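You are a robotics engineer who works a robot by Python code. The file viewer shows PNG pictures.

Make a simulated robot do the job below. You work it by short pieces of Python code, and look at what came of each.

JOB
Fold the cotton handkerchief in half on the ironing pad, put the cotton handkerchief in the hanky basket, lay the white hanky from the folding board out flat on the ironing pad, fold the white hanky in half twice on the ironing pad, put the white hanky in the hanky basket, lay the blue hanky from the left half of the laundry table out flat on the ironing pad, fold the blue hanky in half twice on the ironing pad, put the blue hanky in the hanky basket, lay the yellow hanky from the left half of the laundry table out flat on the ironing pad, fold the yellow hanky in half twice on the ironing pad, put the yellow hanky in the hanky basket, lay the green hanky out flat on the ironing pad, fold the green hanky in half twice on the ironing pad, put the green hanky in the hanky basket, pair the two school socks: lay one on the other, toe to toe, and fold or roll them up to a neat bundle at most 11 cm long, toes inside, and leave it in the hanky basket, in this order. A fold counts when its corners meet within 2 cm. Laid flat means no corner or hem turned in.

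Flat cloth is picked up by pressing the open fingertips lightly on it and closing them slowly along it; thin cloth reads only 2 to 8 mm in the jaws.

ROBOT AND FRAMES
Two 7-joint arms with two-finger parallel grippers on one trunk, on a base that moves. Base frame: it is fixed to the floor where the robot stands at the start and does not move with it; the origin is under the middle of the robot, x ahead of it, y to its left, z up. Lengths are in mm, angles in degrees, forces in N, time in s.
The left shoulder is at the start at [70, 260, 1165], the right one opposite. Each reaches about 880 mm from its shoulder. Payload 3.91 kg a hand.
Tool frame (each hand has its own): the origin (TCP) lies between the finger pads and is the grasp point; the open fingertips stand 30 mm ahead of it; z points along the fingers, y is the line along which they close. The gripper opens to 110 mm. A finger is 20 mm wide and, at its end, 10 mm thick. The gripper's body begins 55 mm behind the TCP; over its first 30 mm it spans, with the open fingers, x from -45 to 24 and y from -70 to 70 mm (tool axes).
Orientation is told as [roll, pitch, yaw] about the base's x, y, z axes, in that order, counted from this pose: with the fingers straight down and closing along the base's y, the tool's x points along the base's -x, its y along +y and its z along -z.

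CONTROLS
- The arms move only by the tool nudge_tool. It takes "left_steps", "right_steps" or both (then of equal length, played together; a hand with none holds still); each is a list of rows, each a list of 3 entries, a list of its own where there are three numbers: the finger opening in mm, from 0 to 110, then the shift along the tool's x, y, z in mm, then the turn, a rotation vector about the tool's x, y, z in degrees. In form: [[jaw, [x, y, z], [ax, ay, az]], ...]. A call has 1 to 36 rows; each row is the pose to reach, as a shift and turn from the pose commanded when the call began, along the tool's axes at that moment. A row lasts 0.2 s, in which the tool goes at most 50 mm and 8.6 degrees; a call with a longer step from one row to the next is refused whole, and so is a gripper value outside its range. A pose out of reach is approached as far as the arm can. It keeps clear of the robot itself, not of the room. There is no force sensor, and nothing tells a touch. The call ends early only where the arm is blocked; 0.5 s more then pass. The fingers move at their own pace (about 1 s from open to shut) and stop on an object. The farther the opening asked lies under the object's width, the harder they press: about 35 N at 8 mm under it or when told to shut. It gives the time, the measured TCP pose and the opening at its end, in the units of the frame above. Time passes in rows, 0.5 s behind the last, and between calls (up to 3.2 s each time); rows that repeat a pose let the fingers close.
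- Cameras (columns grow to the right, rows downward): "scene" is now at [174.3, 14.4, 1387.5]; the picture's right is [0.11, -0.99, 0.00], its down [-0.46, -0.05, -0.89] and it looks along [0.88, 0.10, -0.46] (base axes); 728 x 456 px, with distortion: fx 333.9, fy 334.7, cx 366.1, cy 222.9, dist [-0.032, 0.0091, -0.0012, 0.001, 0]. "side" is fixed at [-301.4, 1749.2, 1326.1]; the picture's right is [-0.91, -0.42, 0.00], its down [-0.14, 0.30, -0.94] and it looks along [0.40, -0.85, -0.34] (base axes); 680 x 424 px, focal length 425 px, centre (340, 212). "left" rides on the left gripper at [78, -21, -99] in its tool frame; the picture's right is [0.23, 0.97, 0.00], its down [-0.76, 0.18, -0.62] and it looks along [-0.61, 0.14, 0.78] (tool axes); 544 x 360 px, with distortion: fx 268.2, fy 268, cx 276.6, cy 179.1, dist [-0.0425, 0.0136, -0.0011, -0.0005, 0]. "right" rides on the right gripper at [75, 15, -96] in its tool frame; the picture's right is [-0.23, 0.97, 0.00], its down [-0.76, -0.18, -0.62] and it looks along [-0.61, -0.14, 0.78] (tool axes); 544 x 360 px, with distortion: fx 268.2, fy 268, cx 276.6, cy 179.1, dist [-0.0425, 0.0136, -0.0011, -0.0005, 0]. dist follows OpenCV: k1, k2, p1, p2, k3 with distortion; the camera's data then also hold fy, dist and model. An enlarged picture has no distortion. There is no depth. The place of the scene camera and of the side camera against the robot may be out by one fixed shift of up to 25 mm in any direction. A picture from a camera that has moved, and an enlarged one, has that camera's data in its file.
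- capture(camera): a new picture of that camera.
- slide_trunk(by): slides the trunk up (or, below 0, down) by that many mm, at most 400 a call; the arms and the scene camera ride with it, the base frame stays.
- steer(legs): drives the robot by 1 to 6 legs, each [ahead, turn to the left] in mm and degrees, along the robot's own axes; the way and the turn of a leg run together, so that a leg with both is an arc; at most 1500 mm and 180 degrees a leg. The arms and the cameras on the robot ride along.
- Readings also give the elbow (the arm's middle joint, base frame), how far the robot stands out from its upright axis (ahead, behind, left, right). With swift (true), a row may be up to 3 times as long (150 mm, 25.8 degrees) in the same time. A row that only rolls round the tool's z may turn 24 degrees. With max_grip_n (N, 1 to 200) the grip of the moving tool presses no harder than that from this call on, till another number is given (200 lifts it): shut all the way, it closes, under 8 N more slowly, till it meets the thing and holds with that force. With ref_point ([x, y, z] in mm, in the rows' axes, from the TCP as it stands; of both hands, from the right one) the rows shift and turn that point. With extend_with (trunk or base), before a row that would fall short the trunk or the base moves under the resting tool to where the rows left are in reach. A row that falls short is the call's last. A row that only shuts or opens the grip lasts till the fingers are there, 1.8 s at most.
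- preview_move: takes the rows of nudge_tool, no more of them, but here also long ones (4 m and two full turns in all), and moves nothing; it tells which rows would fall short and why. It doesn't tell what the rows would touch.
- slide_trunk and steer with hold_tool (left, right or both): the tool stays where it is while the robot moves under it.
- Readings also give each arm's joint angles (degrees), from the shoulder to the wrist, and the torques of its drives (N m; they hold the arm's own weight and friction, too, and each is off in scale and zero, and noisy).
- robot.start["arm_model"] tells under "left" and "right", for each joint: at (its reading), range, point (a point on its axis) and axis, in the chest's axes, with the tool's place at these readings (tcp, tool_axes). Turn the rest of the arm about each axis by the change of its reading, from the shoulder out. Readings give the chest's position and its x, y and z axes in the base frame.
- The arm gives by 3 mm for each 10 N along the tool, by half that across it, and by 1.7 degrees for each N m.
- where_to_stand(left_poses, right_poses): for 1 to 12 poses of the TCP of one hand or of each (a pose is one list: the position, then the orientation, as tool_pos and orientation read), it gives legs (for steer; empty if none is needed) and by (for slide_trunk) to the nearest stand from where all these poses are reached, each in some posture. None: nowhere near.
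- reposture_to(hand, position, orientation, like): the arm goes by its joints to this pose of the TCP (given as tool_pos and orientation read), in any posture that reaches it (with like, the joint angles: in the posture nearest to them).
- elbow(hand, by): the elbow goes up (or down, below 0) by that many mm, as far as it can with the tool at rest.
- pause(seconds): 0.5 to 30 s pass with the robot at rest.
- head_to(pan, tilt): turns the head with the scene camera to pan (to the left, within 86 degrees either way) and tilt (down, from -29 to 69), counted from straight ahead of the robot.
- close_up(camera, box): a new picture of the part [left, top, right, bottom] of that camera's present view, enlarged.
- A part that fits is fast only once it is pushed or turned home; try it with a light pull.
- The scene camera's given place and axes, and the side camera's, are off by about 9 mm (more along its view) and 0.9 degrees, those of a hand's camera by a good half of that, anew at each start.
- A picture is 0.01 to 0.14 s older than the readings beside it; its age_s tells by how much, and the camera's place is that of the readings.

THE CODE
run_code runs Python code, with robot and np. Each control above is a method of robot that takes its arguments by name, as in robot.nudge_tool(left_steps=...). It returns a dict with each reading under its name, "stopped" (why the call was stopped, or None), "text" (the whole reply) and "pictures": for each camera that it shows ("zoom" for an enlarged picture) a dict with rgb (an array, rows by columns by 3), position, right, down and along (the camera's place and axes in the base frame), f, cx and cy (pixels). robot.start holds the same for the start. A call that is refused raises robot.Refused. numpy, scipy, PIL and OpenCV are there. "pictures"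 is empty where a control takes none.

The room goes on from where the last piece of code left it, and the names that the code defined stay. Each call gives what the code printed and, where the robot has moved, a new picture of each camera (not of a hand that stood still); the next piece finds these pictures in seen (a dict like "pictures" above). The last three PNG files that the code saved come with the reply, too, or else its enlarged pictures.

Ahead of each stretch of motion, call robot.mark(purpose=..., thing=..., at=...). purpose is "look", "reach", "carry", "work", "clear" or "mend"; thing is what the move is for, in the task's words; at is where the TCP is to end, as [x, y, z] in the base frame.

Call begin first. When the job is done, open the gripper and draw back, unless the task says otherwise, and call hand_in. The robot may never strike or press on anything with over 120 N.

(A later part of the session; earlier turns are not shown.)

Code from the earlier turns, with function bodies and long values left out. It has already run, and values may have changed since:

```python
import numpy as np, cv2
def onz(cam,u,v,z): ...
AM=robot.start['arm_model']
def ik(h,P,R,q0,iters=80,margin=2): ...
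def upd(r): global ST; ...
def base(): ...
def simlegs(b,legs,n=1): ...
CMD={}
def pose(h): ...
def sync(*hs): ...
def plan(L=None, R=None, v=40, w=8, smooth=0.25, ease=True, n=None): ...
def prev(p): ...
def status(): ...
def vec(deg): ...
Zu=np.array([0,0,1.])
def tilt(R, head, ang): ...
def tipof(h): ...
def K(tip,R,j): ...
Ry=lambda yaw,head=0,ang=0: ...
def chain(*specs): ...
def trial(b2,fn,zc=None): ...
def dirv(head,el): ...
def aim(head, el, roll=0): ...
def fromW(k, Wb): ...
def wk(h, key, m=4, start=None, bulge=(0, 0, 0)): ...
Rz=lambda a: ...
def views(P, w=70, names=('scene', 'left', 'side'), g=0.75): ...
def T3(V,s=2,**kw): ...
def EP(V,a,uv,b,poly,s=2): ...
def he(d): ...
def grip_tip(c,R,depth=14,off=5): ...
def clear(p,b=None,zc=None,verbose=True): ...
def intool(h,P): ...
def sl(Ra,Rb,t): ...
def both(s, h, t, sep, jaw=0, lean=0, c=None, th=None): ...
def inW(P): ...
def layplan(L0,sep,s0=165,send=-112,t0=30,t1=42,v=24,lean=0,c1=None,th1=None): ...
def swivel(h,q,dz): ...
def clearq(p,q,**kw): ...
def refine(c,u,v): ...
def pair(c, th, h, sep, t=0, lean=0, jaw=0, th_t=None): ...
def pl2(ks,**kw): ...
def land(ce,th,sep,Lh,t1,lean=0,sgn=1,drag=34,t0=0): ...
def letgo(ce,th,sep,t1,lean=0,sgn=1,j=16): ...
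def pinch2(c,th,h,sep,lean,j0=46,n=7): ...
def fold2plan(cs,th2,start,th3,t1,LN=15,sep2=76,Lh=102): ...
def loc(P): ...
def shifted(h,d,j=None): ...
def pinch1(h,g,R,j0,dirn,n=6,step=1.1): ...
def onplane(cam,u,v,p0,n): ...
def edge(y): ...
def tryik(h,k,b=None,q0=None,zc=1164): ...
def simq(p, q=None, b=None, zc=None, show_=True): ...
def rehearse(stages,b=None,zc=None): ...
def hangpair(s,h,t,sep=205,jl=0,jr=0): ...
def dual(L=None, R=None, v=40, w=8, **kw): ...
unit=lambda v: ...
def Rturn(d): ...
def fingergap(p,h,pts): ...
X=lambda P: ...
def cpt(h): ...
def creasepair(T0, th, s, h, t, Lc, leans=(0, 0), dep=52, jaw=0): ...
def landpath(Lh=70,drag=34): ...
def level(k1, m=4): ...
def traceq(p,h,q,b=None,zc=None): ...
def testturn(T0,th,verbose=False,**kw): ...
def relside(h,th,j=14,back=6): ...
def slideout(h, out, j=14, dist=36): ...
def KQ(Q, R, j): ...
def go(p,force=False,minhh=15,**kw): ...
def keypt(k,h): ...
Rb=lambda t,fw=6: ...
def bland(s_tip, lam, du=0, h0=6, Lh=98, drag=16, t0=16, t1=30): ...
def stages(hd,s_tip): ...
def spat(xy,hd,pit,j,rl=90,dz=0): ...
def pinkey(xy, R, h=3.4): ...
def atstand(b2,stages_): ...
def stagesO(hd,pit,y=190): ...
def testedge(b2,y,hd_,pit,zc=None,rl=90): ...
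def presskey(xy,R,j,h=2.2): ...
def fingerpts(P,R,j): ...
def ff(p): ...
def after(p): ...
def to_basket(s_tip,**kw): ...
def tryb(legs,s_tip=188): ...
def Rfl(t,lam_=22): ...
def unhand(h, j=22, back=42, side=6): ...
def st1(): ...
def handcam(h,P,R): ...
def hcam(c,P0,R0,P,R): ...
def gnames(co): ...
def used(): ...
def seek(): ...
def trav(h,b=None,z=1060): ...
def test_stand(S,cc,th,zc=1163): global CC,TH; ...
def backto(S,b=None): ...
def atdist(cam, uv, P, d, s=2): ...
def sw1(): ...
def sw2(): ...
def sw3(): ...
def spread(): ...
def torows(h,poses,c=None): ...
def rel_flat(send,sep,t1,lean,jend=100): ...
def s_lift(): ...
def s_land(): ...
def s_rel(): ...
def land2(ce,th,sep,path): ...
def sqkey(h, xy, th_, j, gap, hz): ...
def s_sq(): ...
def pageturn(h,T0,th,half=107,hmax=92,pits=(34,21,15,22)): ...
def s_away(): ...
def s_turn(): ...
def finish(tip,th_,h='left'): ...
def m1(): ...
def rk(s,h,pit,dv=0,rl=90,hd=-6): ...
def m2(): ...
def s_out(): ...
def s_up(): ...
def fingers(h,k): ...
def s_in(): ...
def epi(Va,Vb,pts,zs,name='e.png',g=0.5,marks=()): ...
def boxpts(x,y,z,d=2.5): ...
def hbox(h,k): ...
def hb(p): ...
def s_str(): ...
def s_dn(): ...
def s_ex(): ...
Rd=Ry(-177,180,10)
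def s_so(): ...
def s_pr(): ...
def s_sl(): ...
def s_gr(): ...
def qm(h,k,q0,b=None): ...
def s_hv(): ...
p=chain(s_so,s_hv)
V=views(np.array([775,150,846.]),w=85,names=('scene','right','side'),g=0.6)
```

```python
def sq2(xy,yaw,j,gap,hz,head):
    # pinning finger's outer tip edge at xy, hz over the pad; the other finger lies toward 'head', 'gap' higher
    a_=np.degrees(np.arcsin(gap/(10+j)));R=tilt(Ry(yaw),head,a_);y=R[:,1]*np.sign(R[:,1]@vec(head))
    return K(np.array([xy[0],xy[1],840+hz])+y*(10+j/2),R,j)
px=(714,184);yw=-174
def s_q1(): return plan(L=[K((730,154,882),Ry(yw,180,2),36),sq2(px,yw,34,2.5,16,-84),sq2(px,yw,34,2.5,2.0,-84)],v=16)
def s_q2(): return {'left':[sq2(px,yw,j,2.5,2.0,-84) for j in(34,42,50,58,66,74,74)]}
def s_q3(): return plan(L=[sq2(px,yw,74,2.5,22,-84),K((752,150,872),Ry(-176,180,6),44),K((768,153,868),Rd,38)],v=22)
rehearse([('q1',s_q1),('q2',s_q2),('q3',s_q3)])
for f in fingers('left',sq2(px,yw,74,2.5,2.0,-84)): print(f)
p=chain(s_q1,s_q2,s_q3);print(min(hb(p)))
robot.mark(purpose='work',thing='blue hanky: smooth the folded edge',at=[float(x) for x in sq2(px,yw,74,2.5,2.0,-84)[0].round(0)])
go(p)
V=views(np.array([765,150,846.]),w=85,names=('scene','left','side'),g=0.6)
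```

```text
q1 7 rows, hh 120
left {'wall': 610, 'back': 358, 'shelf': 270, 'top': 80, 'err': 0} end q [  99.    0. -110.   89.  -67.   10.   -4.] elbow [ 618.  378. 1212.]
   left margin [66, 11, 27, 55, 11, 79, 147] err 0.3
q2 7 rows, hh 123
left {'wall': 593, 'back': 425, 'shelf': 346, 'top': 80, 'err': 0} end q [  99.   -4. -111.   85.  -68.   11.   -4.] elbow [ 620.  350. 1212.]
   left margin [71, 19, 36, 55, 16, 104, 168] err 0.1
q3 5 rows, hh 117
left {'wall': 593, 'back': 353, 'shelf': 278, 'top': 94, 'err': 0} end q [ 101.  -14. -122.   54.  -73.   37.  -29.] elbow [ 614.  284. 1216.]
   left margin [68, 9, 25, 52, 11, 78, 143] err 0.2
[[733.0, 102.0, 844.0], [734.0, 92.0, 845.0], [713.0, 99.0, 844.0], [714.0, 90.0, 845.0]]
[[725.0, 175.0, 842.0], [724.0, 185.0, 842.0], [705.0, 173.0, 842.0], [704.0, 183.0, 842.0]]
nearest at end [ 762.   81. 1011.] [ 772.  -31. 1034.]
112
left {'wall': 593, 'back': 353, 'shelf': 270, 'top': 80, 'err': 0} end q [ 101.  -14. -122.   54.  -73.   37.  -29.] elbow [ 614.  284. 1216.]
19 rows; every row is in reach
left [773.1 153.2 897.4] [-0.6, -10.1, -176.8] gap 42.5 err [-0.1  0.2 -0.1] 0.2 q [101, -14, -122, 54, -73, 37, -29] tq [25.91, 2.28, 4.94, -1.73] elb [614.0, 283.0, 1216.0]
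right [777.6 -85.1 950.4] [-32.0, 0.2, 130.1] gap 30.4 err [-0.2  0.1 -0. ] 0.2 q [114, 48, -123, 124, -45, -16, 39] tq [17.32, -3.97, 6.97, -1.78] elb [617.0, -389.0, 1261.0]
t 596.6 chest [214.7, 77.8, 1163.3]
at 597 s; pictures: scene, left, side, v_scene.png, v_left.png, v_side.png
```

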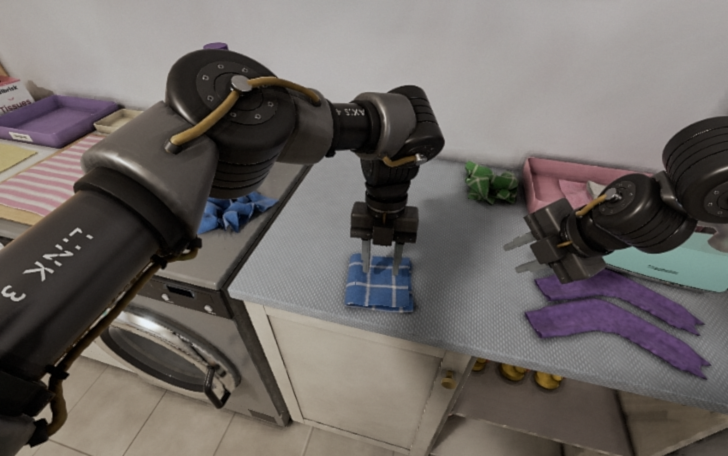

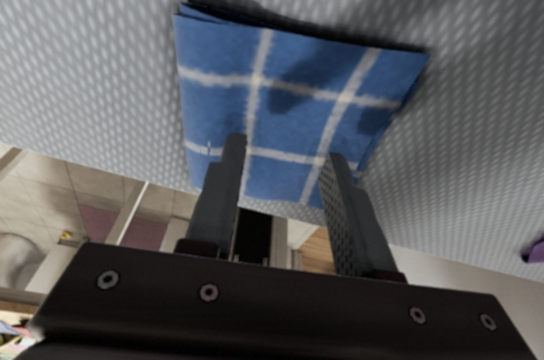

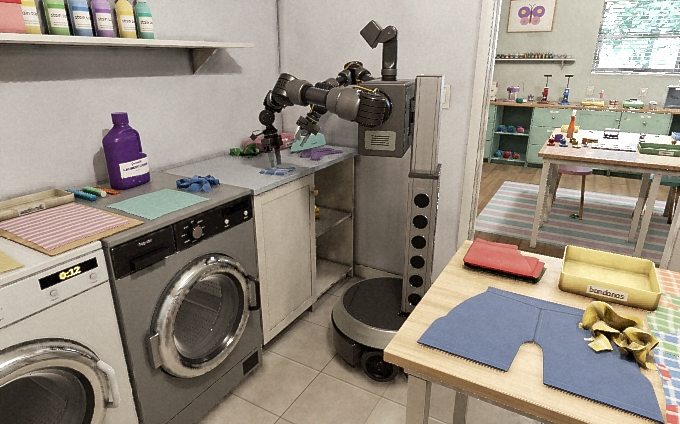

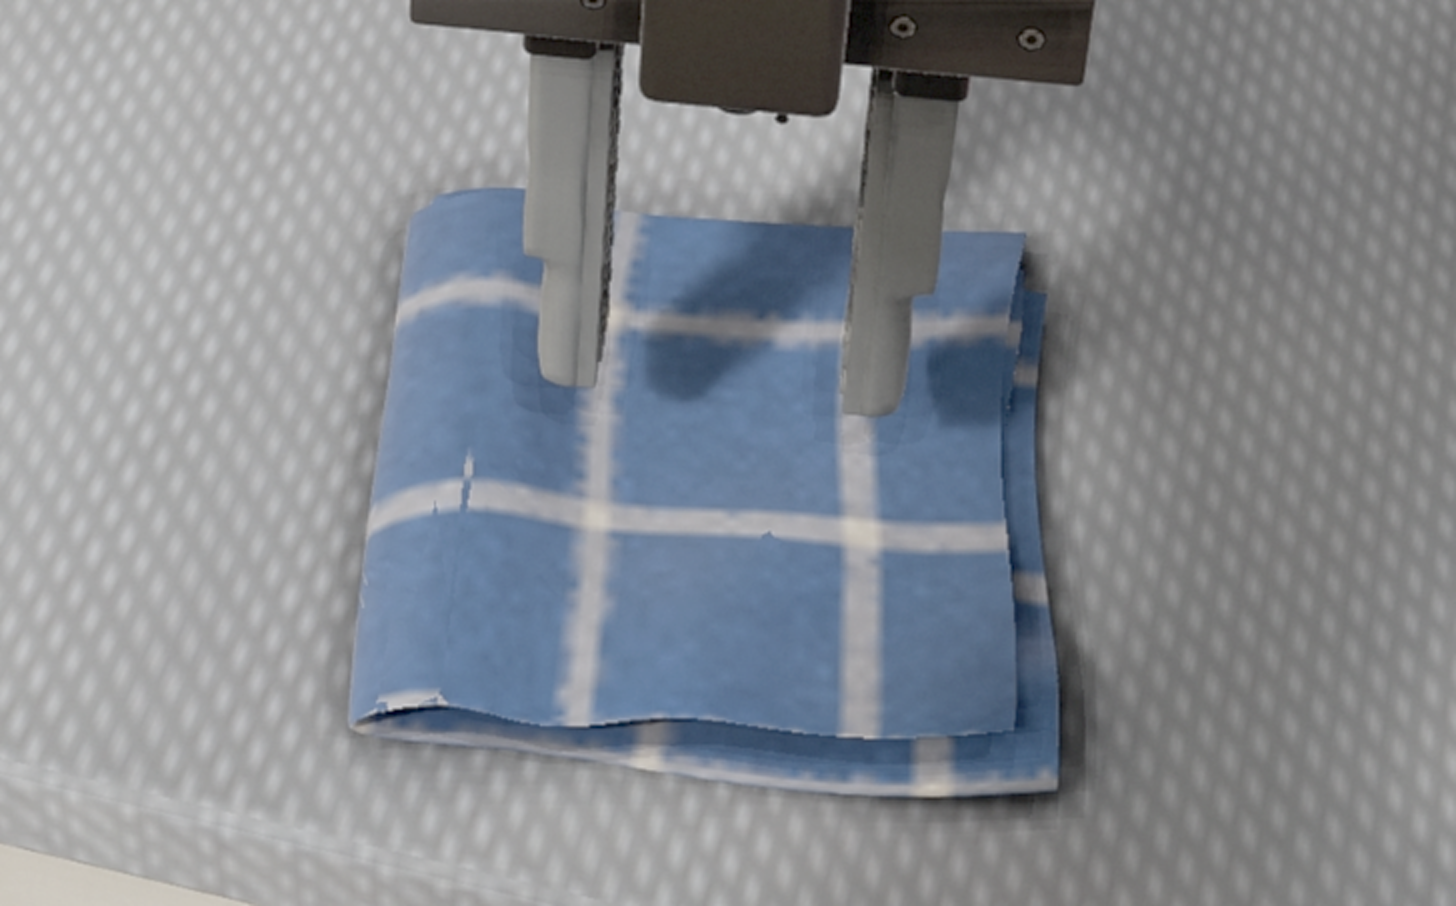

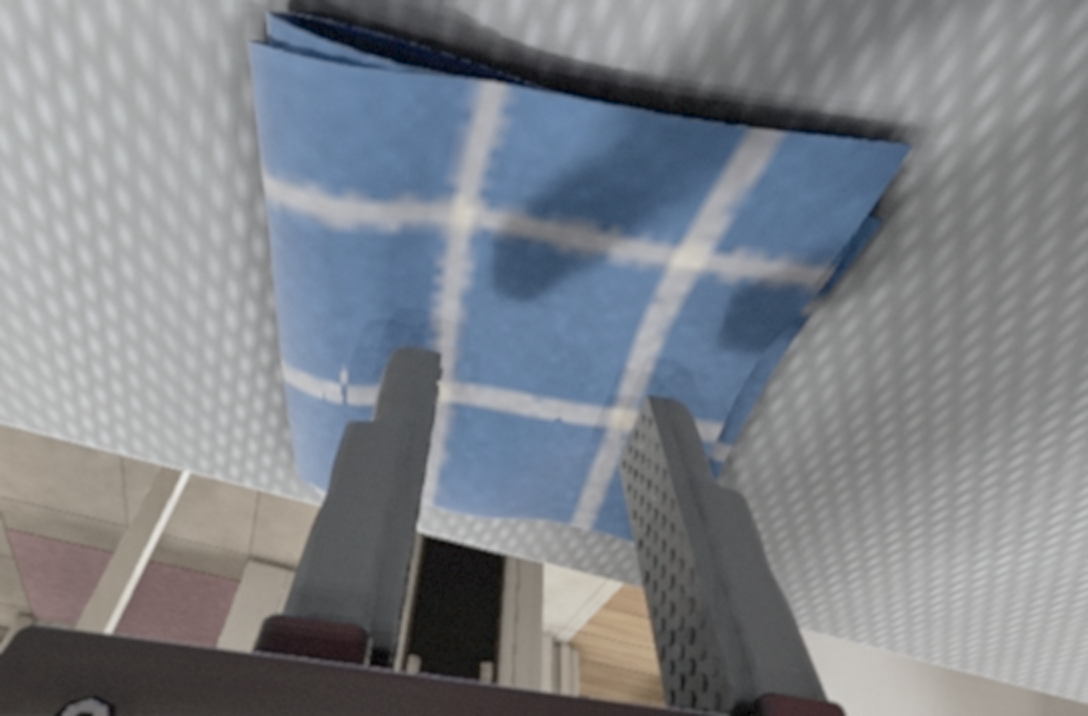

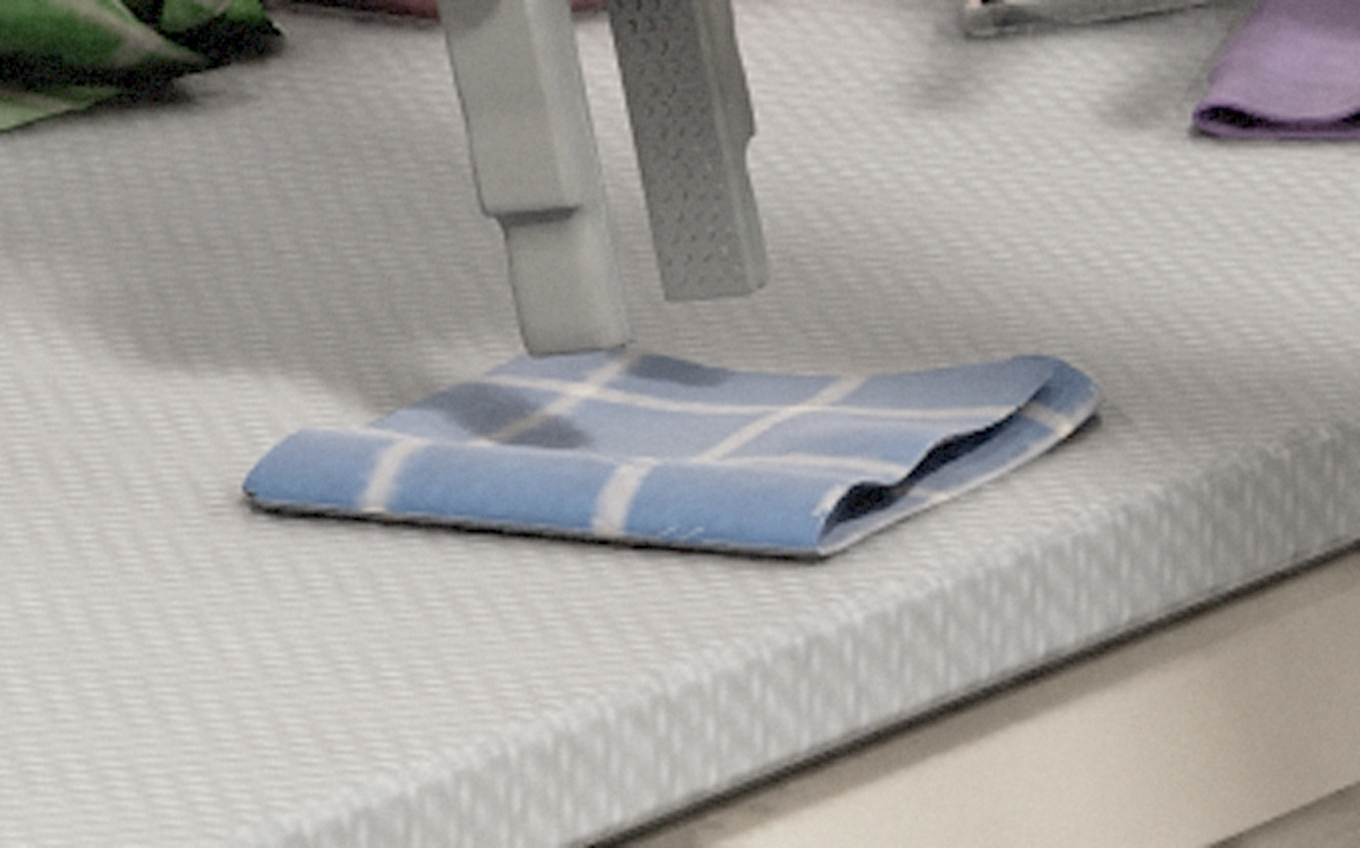

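```python
print('upper near',T3(V,scene=(1015,731),side=(1052,375)),'lower near',T3(V,scene=(1058,788),side=(1100,405)))
print('lower edge',[onz(V['scene'],u/2,v/2,843).round(0) for u,v in((355,730),(650,768),(930,793))])
print('top far',T3(V,scene=(1025,233),left=(910,146)),'low2',T3(V,scene=(1047,294),left=(882,220)))
def s_pr(): return dual(L=[presskey((765,150),Rd,38,8),presskey((765,150),Rd,38,2.0)],R=[K((725,-35,915),aim(36,-62,90),36),K((680,45,900),aim(32,-60,90),48),KQ((672,125,866),aim(28,-54,90),48)],v=30,w=8)
rehearse([('pr',s_pr)]);p=s_pr();print(hb(p))
```

```text
upper near (array([713.3,  94.1, 849.4]), [1.1, 1.1]) lower near (array([707.9,  85.5, 842.1]), [0.8, 0.8])
lower edge [array([697., 206., 843.]), array([698., 155., 843.]), array([702., 107., 843.])]
top far (array([832.1, 100.5, 844.2]), [0.4, 0.4]) low2 (array([817.9,  95. , 843. ]), [0.4, 0.4])
pr 10 rows, hh 46
left {'wall': 606, 'back': 353, 'shelf': 279, 'top': 79, 'err': 0} end q [  98.  -14. -122.   53.  -72.   35.  -28.] elbow [ 616.  283. 1200.]
right {'wall': 76, 'back': 426, 'shelf': 277, 'top': 83, 'err': 0} end q [ 111.   -4. -123.  127.  -61.  -36.  108.] elbow [ 669.  -64. 1283.]
   left margin [69, 9, 25, 51, 11, 78, 143] err 0.0
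   right margin [55, 19, 24, 6, 23, 79, 64] err 0.2
nearest at end [736. 133. 935.] [714. 132. 926.]
[104, 87, 74, 64, 49, 42, 29, 27, 25, 24]
at 597 s; pictures: none, as the robot has not moved
```

```python
robot.mark(purpose='reach',thing='blue hanky (folded)',at=[float(x) for x in p['left'][-1][0].round(0)])
go(p)
robot.mark(purpose='carry',thing='blue hanky (folded): slide it to the front edge of the pad',at=[float(x) for x in (CMD['left'][0]-vec(base()[2])*57).round(0)])
sv={h:(CMD[h][0]-pose(h)[0],CMD[h][1]@pose(h)[1].T) for h in CMD}
upd(robot.steer(legs=[[-57,0]]));sync()
for h in CMD: CMD[h]=(CMD[h][0]+sv[h][0],sv[h][1]@CMD[h][1])
status();print(base())
V=views(np.array([680,142,845.]),w=85,names=('side','right','left'),g=0.6)
```

```text
left {'wall': 606, 'back': 353, 'shelf': 279, 'top': 79, 'err': 0} end q [  98.  -14. -122.   53.  -72.   35.  -28.] elbow [ 616.  283. 1200.]
right {'wall': 76, 'back': 426, 'shelf': 277, 'top': 83, 'err': 0} end q [ 111.   -4. -123.  127.  -61.  -36.  108.] elbow [ 669.  -64. 1283.]
10 rows; every row is in reach
left [770.6 150.  874.5] [-0.6, -10.1, -176.9] gap 37.8 err [0.4 0.  1.2] 0.1 q [98, -15, -122, 53, -72, 36, -28] tq [25.08, 0.91, 4.93, -2.49] elb [616.0, 281.0, 1200.0]
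right [672.8 126.2 905. ] [-35.9, 0.0, 117.9] gap 48.4 err [-0.8  0.4  0.6] 0.1 q [111, -4, -123, 127, -61, -36, 109] tq [18.9, 2.86, 4.63, -0.96] elb [669.0, -63.0, 1283.0]
t 599.1 chest [214.4, 77.8, 1164.2]
left [713.7 141.6 874.3] [-0.4, -10.1, -177.0] gap 37.9 err [0.4 0.  1.2] 0.1 q [98, -14, -122, 54, -72, 35, -28] tq [24.64, 2.36, 4.15, -1.87] elb [560.0, 275.0, 1201.0]
right [617.  117.3 904.1] [-35.9, 0.0, 118.0] gap 48.4 err [-0.8  0.4  0.6] 0.1 q [111, -4, -123, 127, -61, -36, 108] tq [18.26, 2.5, 4.7, -1.08] elb [612.0, -72.0, 1283.0]
t 600.8 chest [158.4, 69.0, 1164.2]
[158.4         69.           8.91692476]
at 601 s; pictures: scene, right, left, side, v_side.png, v_right.png, v_left.png
```

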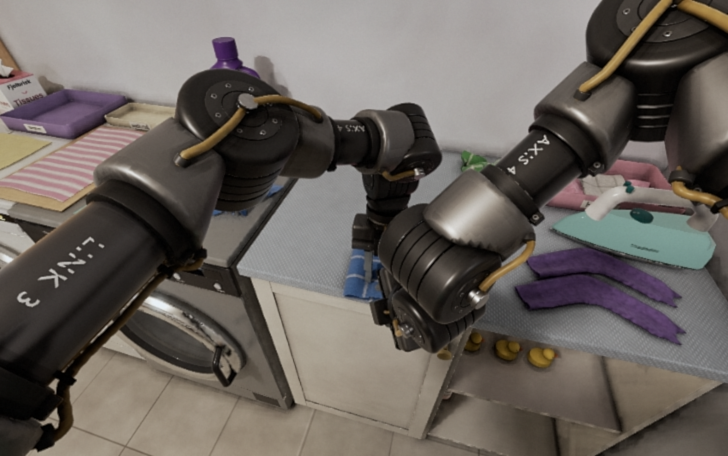

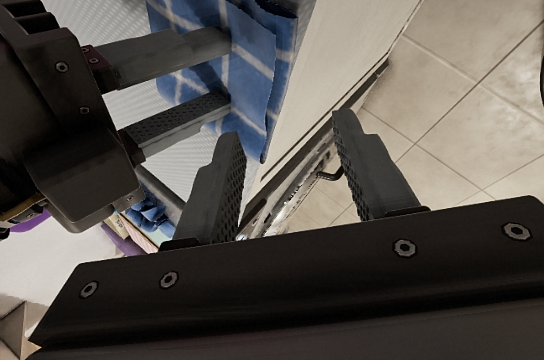

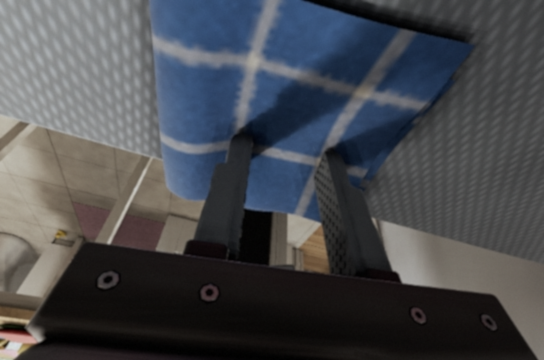

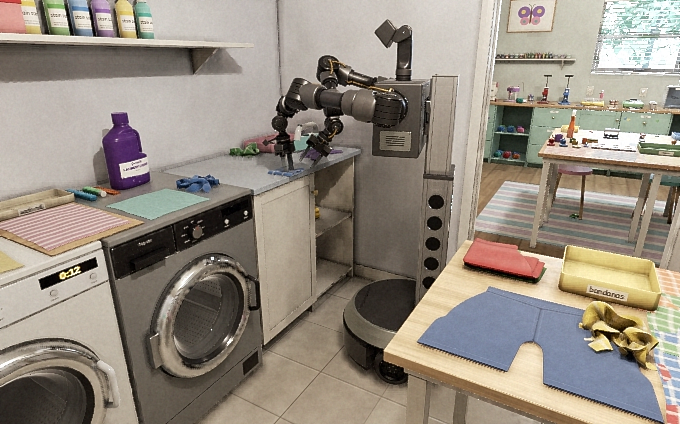

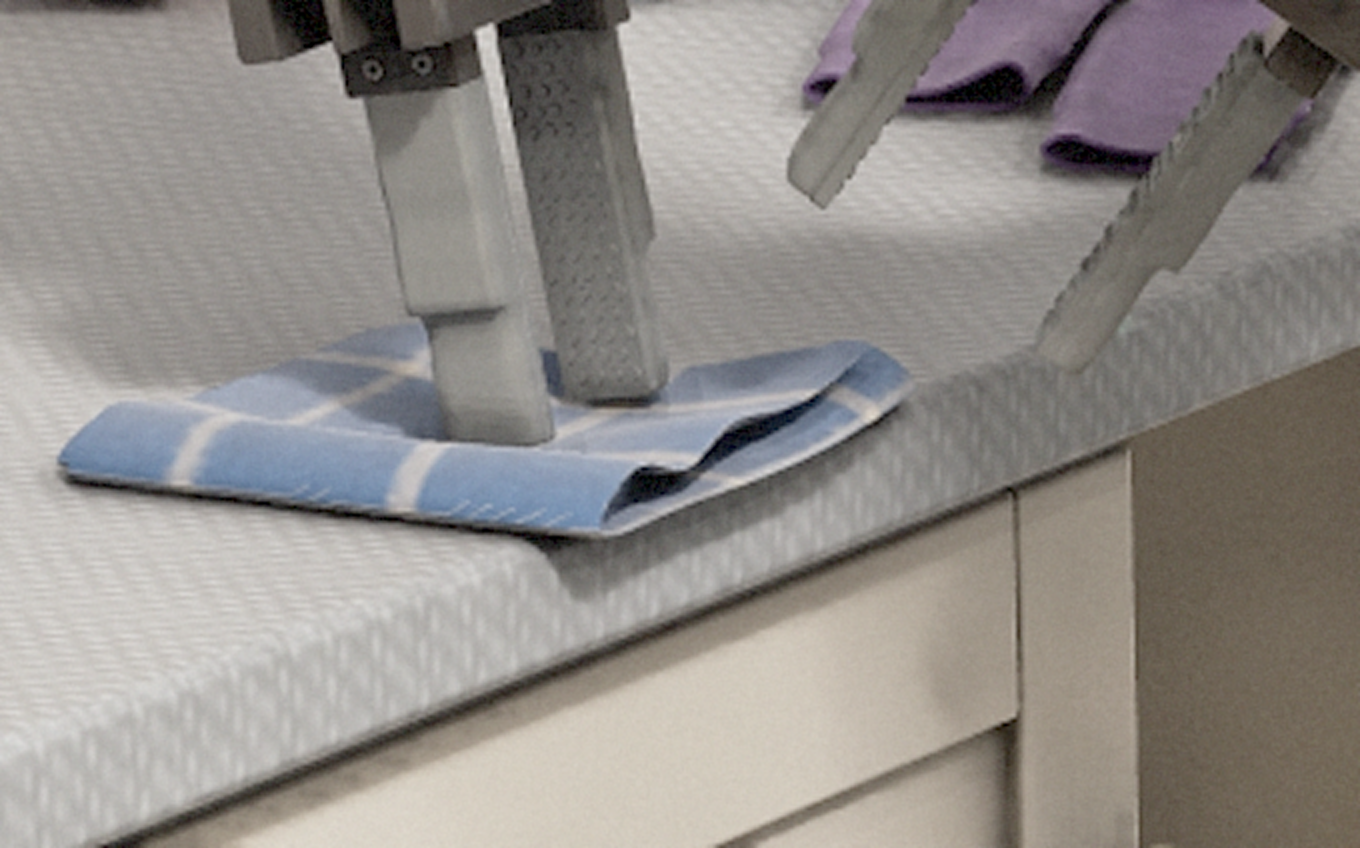

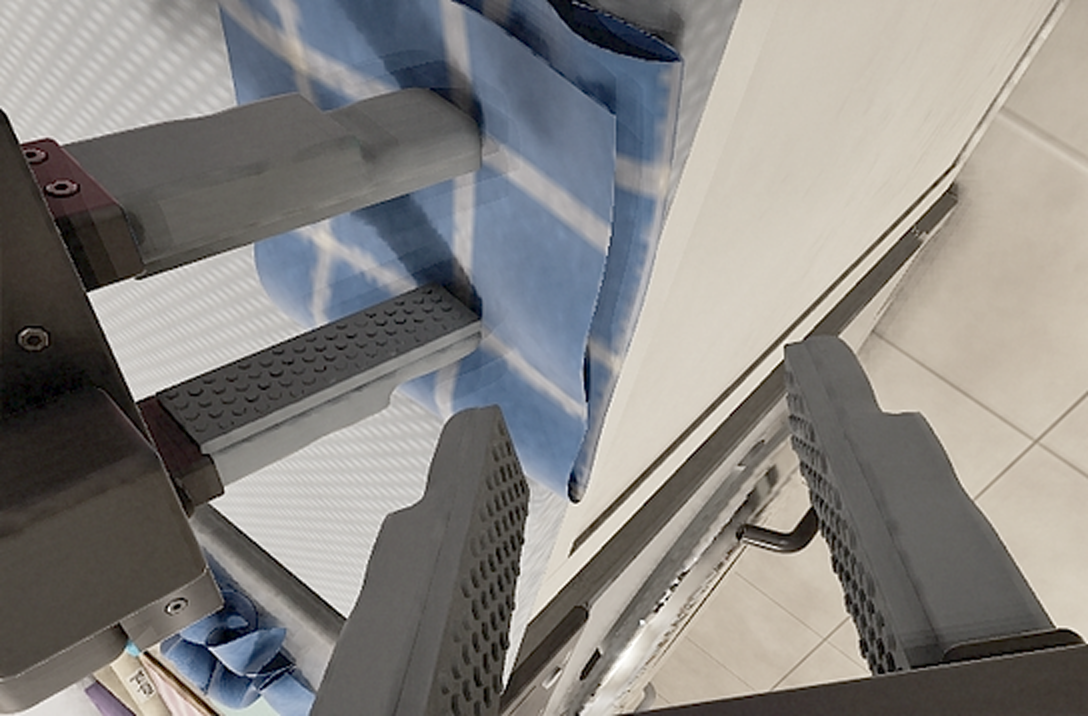

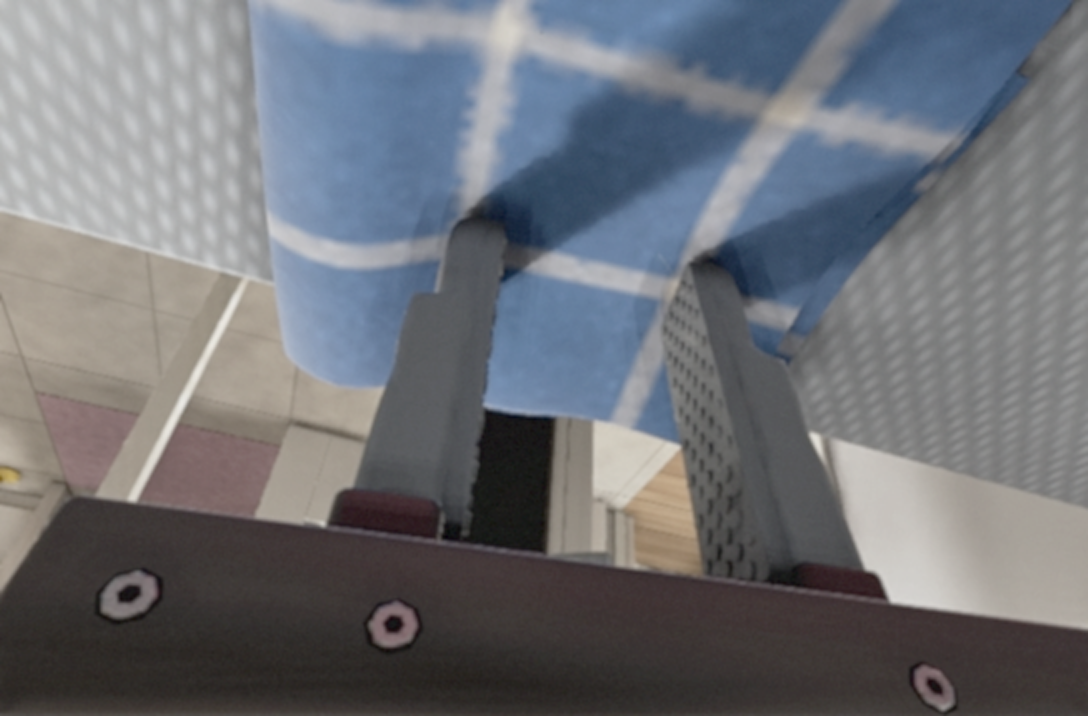

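```python
print('low right end',T3(V,side=(912,382),right=(682,58)))
print('low stripe1',T3(V,side=(870,420),right=(660,200)))
print('low stripe2',T3(V,side=(715,488),right=(622,360)))
print('left end',T3(V,side=(603,532),right=(576,500)))
print('top end',T3(V,side=(866,346),right=(615,114)))
print('top stripe1',T3(V,side=(812,396),right=(607,240)))
print('top stripe2',T3(V,side=(700,458),right=(585,405)))
```

```text
low right end (array([661.2,  84.5, 844.2]), [1.1, 1.1])
low stripe1 (array([658.3, 109.2, 843.1]), [0.2, 0.2])
low stripe2 (array([663.6, 157.1, 838. ]), [2.6, 2.6])
left end (array([662. , 206.2, 843. ]), [0.4, 0.4])
top end (array([666.7,  93.4, 853.2]), [0.9, 0.9])
top stripe1 (array([665.2, 119. , 849.2]), [0.3, 0.3])
top stripe2 (array([663.7, 165.5, 847.5]), [0.3, 0.3])
at 601 s; pictures: none, as the robot has not moved
```

```python
hd=26;Rk=aim(hd,-41,90);f=Rk[:,2]
p=dual(L=[shifted('left',[-1,0,-0.6]),shifted('left',[-20,1,-0.6])],R=[KQ((608,128,842),aim(hd+2,-49,90),48)],v=8,w=4)
print(hb(p));simq(p)
robot.mark(purpose='carry',thing='blue hanky (folded): slide it to the front edge of the pad',at=[float(x) for x in p['left'][-1][0].round(0)])
go(p)
V=views(np.array([670,142,845.]),w=75,names=('side','right','left'),g=0.6)
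```

```text
nearest at end [659. 131. 934.] [636. 128. 917.]
[24, 25, 27, 28, 29]
   left margin [72, 9, 26, 53, 12, 81, 145] err 0.3
   right margin [60, 12, 20, 17, 19, 69, 54] err 0.4
left {'wall': 595, 'back': 415, 'shelf': 338, 'top': 78, 'err': 0} end q [  98.  -10. -117.   63.  -72.   30.  -23.] elbow [ 563.  299. 1204.]
right {'wall': 324, 'back': 550, 'shelf': 344, 'top': 106, 'err': 0} end q [ 108.  -11. -127.  127.  -65.  -46.  118.] elbow [ 605.  -29. 1257.]
5 rows; every row is in reach
left [693.9 142.6 874.6] [-0.4, -10.0, -176.9] gap 37.9 err [0.6 0.  2.1] 0.2 q [99, -11, -117, 62, -72, 30, -23] tq [25.17, 0.78, 5.47, -1.77] elb [562.0, 298.0, 1206.0]
right [605.9 128.  881.5] [-40.9, 0.1, 118.0] gap 48.4 err [-0.7  0.7  1.1] 0.1 q [107, -10, -126, 127, -68, -45, 118] tq [18.18, 2.36, 4.67, -0.65] elb [607.0, -33.0, 1252.0]
t 602.2 chest [158.2, 69.0, 1164.1]
at 602 s; pictures: scene, right, left, side, v_side.png, v_right.png, v_left.png
```

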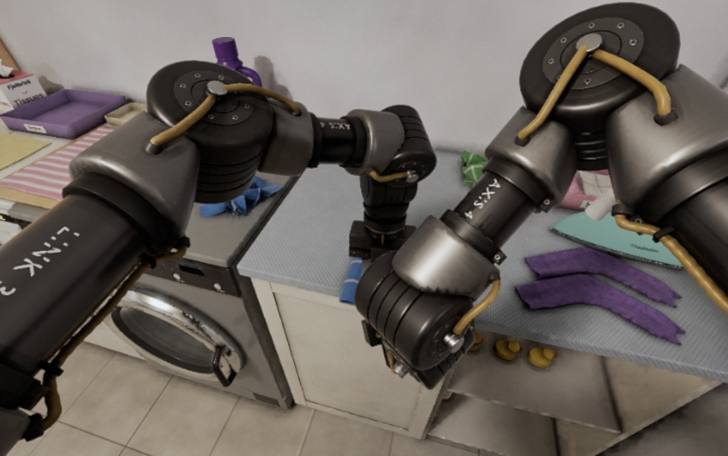

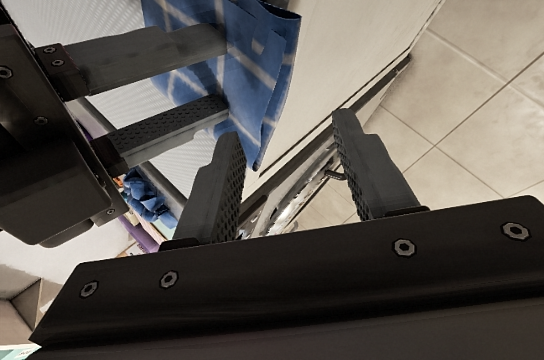

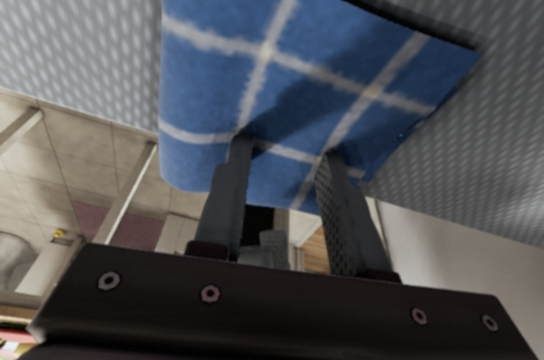

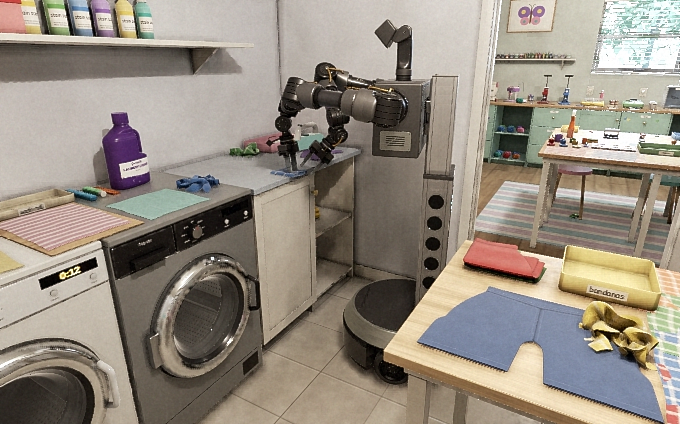

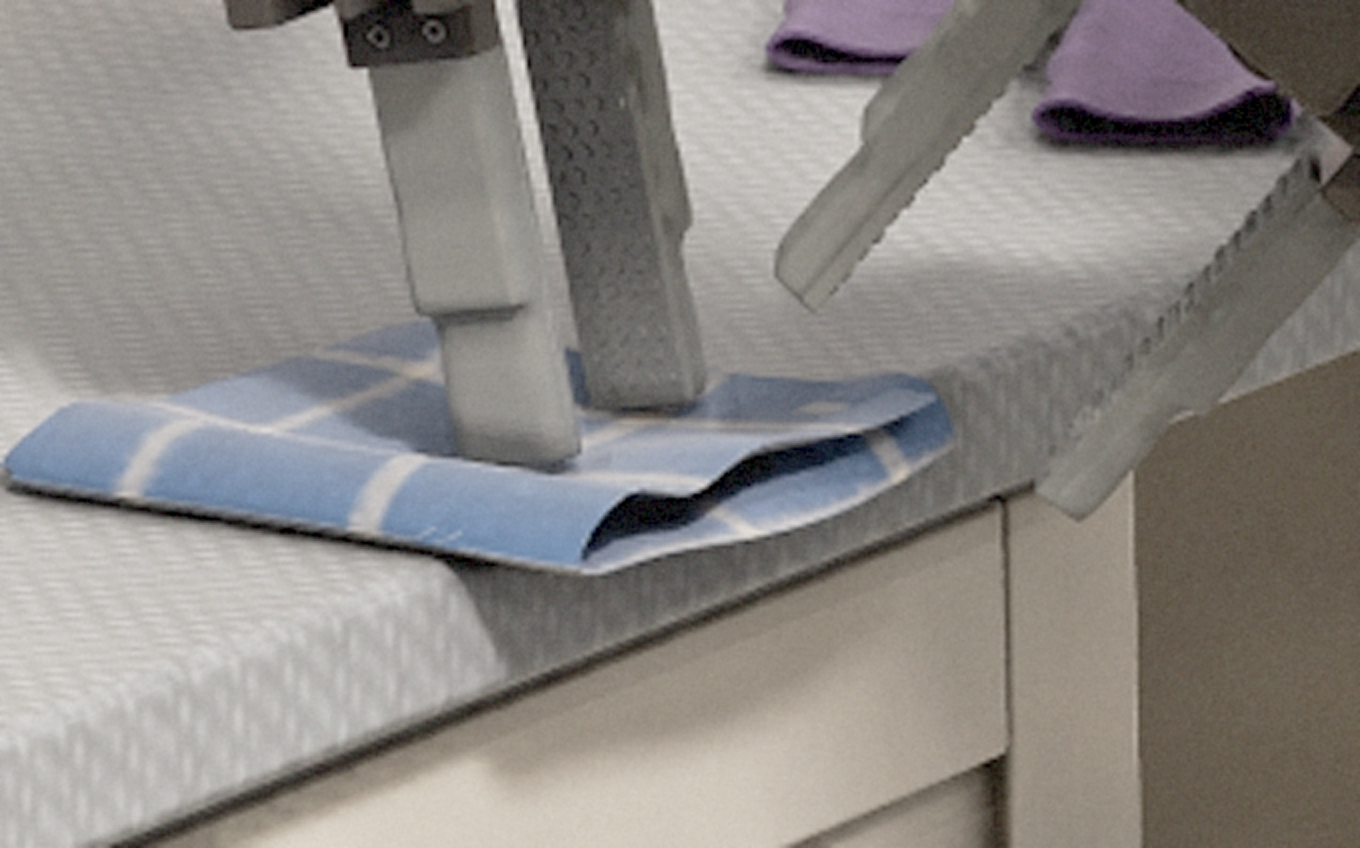

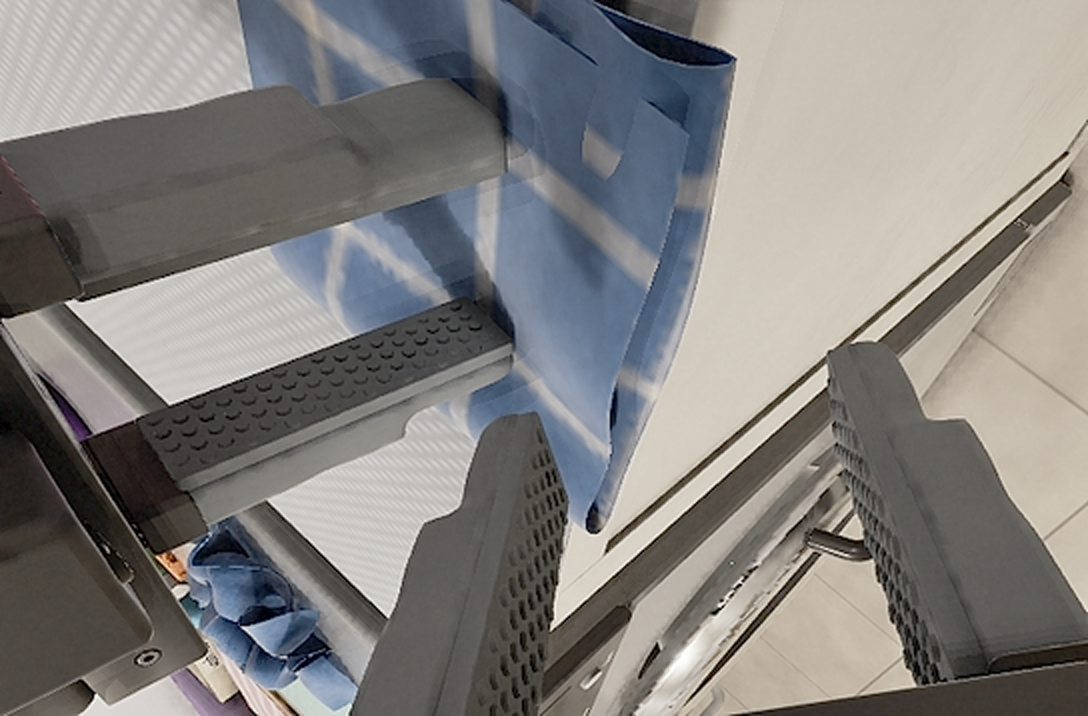

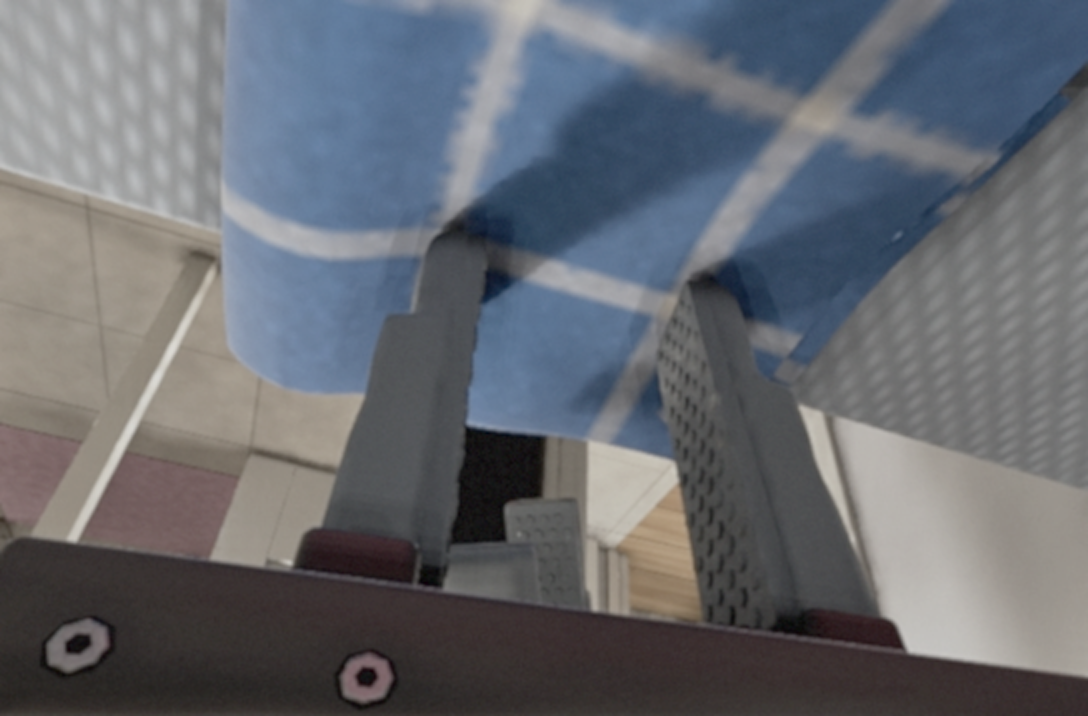

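```python
print('low right end',T3(V,side=(955,435),right=(735,60)))
print('low stripe1',T3(V,side=(903,476),right=(712,195)))
print('low stripe2',T3(V,side=(752,535),right=(657,392)))
print('left end',T3(V,side=(583,570),right=(594,531)))
print('top end',T3(V,side=(938,398),right=(688,133)))
print('top stripe1',T3(V,side=(870,430),right=(655,278)))
print('top stripe2',T3(V,side=(705,488),right=(608,450)))
print('pad edge',[onz(V['left'],u_/2,v_/2,838).round(1) for u_,v_ in((5,170),(215,230),(830,412),(1080,488))],edge(143))
```

```text
low right end (array([644.9,  90. , 836.5]), [0.8, 0.8])
low stripe1 (array([643.9, 111.9, 834.6]), [0.2, 0.2])
low stripe2 (array([646.5, 160.7, 834.9]), [0.5, 0.5])
left end (array([651. , 211.8, 841.7]), [1.0, 1.0])
top end (array([644.2,  97.7, 845.5]), [0.4, 0.4])
top stripe1 (array([644.2, 123.4, 846. ]), [0.3, 0.3])
top stripe2 (array([648.7, 173. , 846.3]), [0.1, 0.1])
pad edge [array([680.3, 249.5, 838. ]), array([677.7, 212.2, 838. ]), array([665.8,  69.8, 838. ]), array([658.5,  -9.5, 838. ])] 676.298
at 602 s; pictures: none, as the robot has not moved
```

```python
E0=np.array([645,143,834.5]);Q0=E0+23*f;Qe=np.array([666.3,150.6,848.4])
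ks=[KQ(Q0+np.array([-24,-10,-4]),Rk,44),KQ(Q0+np.array([-3,0,-4]),Rk,38),KQ(Q0+np.array([0,0,3]),Rk,32),KQ(Q0+np.array([1.3,0,17]),Rk,26),KQ(Qe,Rk,20)]
p=plan(R=ks,v=13,w=6,smooth=0.15)
print(Q0.round(1),hb(p),ff(p));simq(p)
robot.mark(purpose='reach',thing='blue hanky (folded): grip its overhanging edge',at=[float(x) for x in p['right'][-1][0].round(0)])
go(p,minhh=-10)
V=views(np.array([660,150,850.]),w=60,names=('side','right'),g=0.6)
```

```text
nearest at end [682. 161. 869.] [681. 161. 869.]
[660.6 150.6 819.4] [29, 21, 15, 4, 1, 1, 1, 0] [33, 24, 16, 4, 2, 3, 3, 4]
   right margin [65, 9, 15, 18, 13, 59, 48] err 0.3
right {'wall': 341, 'back': 553, 'shelf': 359, 'top': 56, 'err': 0} end q [ 104.  -10. -129.  119.  -65.  -53.  114.] elbow [ 612.  -34. 1235.]
8 rows; every row is in reach
left [693.6 142.3 874.9] [-0.5, -10.0, -177.0] gap 37.9 err [ 0.3 -0.3  2.4] 0.2 q [99, -11, -117, 62, -72, 30, -23] tq [23.59, 0.49, 5.73, -0.8] elb [562.0, 298.0, 1206.0]
right [650.8 143.6 875.6] [-48.8, 0.1, 115.9] gap 19.7 err [-1.  0. -0.] 0.2 q [102, -8, -126, 119, -69, -53, 113] tq [20.96, 1.58, 5.2, -1.32] elb [619.0, -45.0, 1221.0]
t 604.4 chest [158.1, 68.8, 1164.5]
at 604 s; pictures: scene, right, side, v_side.png, v_right.png
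```

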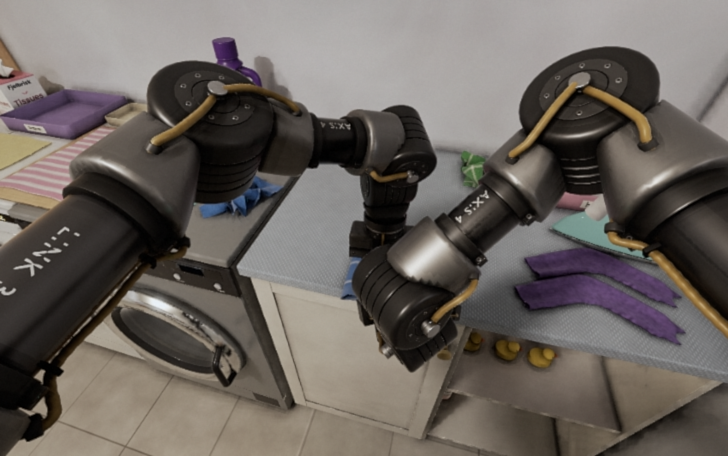

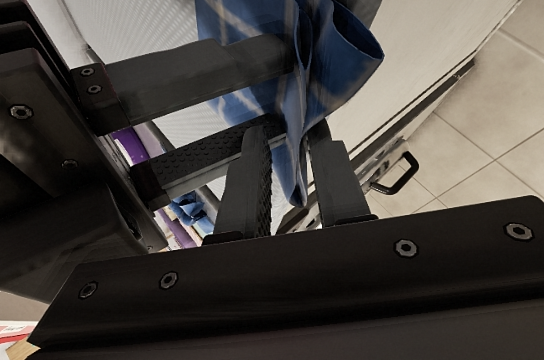

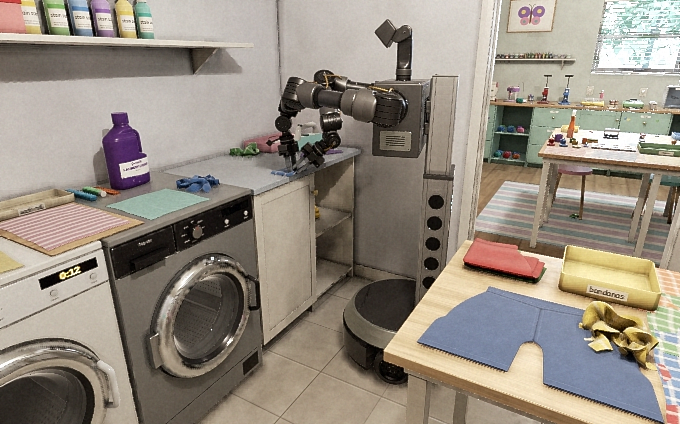

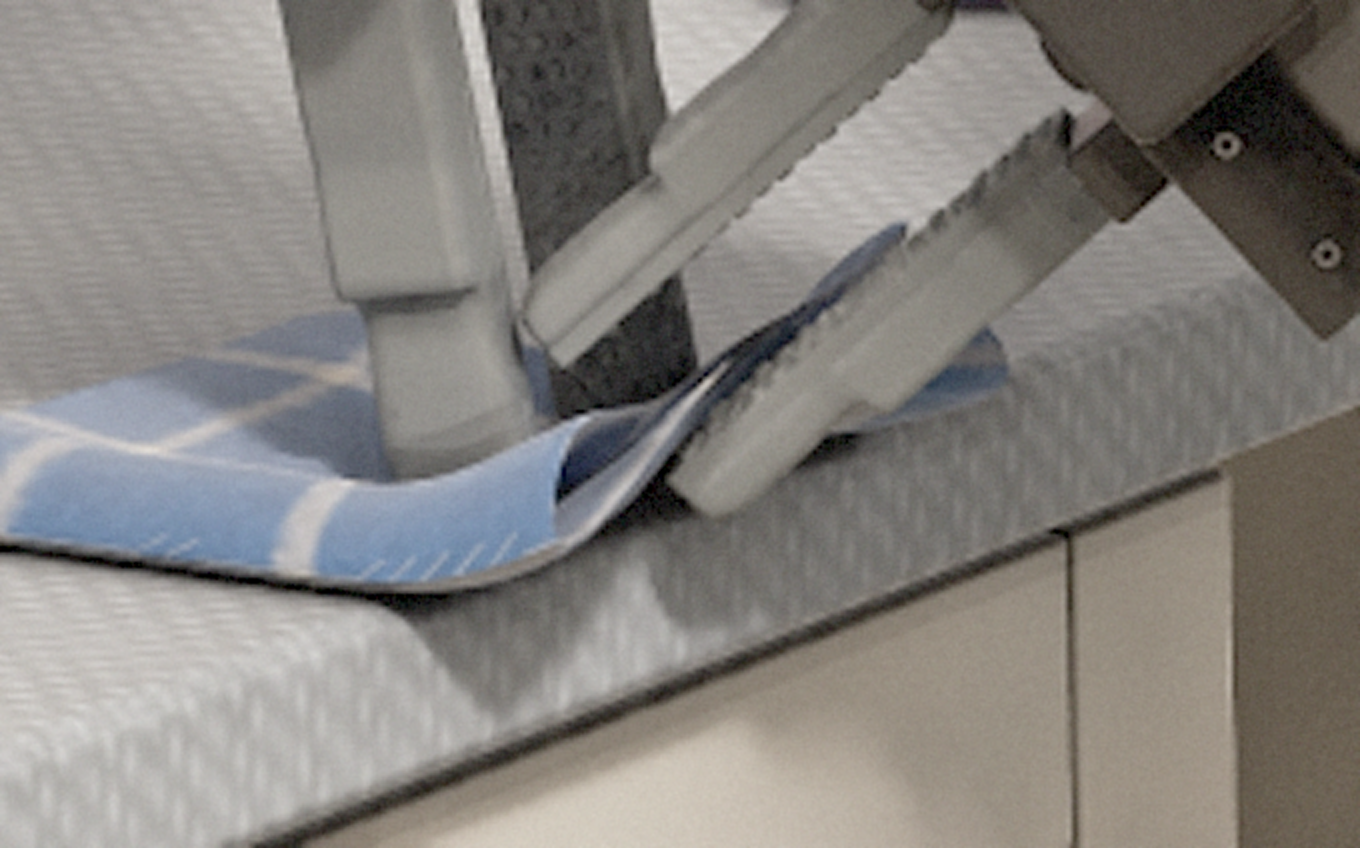

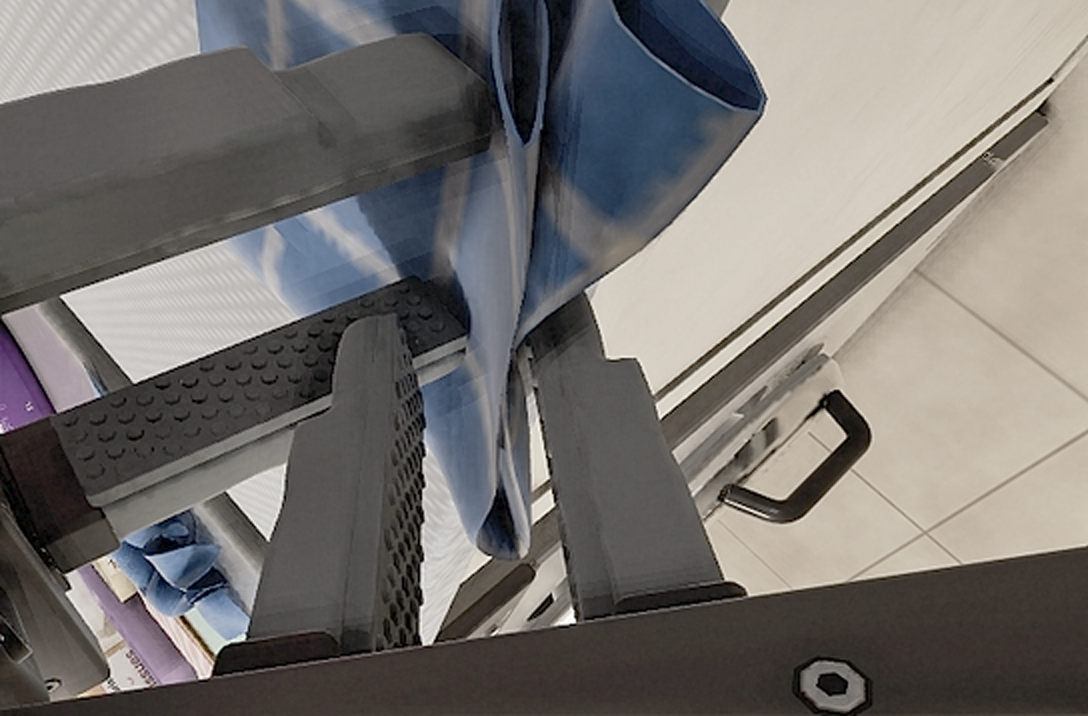

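```python
P_,R_=CMD['right'];bk=-vec(hd)
rows=[(P_+bk*3-Zu*1,R_,8),(P_+bk*6-Zu*3,R_,0),(P_+bk*6-Zu*3,R_,0)]
tl=tipof('left');kt=trav('left')
p=chain(lambda:{'right':rows},lambda:plan(L=[K(tl+np.array([14,4,30]),Rd,38),K((725,250,960),sl(Rd,kt[1],0.45),38),kt],v=45))
print(hb(p));simq(p);clear(p);r=prev(p)
```

```text
nearest at end [ 575.  327. 1062.] [593. 165. 998.]
[2, 4, 4, 10, 24, 40, 55, 70, 77, 84, 87, 89, 91, 94, 100, 109, 120, 133, 146, 159, 171, 175]
   right margin [69, 15, 21, 24, 14, 61, 57] err 0.1
   left margin [64, 12, 29, 10, 4, 82, 50] err 0.1
right {'wall': 336, 'back': 546, 'shelf': 358, 'top': 75, 'err': 0} end q [ 101.   -8. -126.  120.  -70.  -54.  115.] elbow [ 618.  -41. 1218.]
left {'wall': 597, 'back': 422, 'shelf': 302, 'top': 78, 'err': 0} end q [106.  52. -74. 134. -80.   8. 122.] elbow [ 385.  650. 1246.]
22 rows; every row is in reach
at 604 s; pictures: scene, side
```

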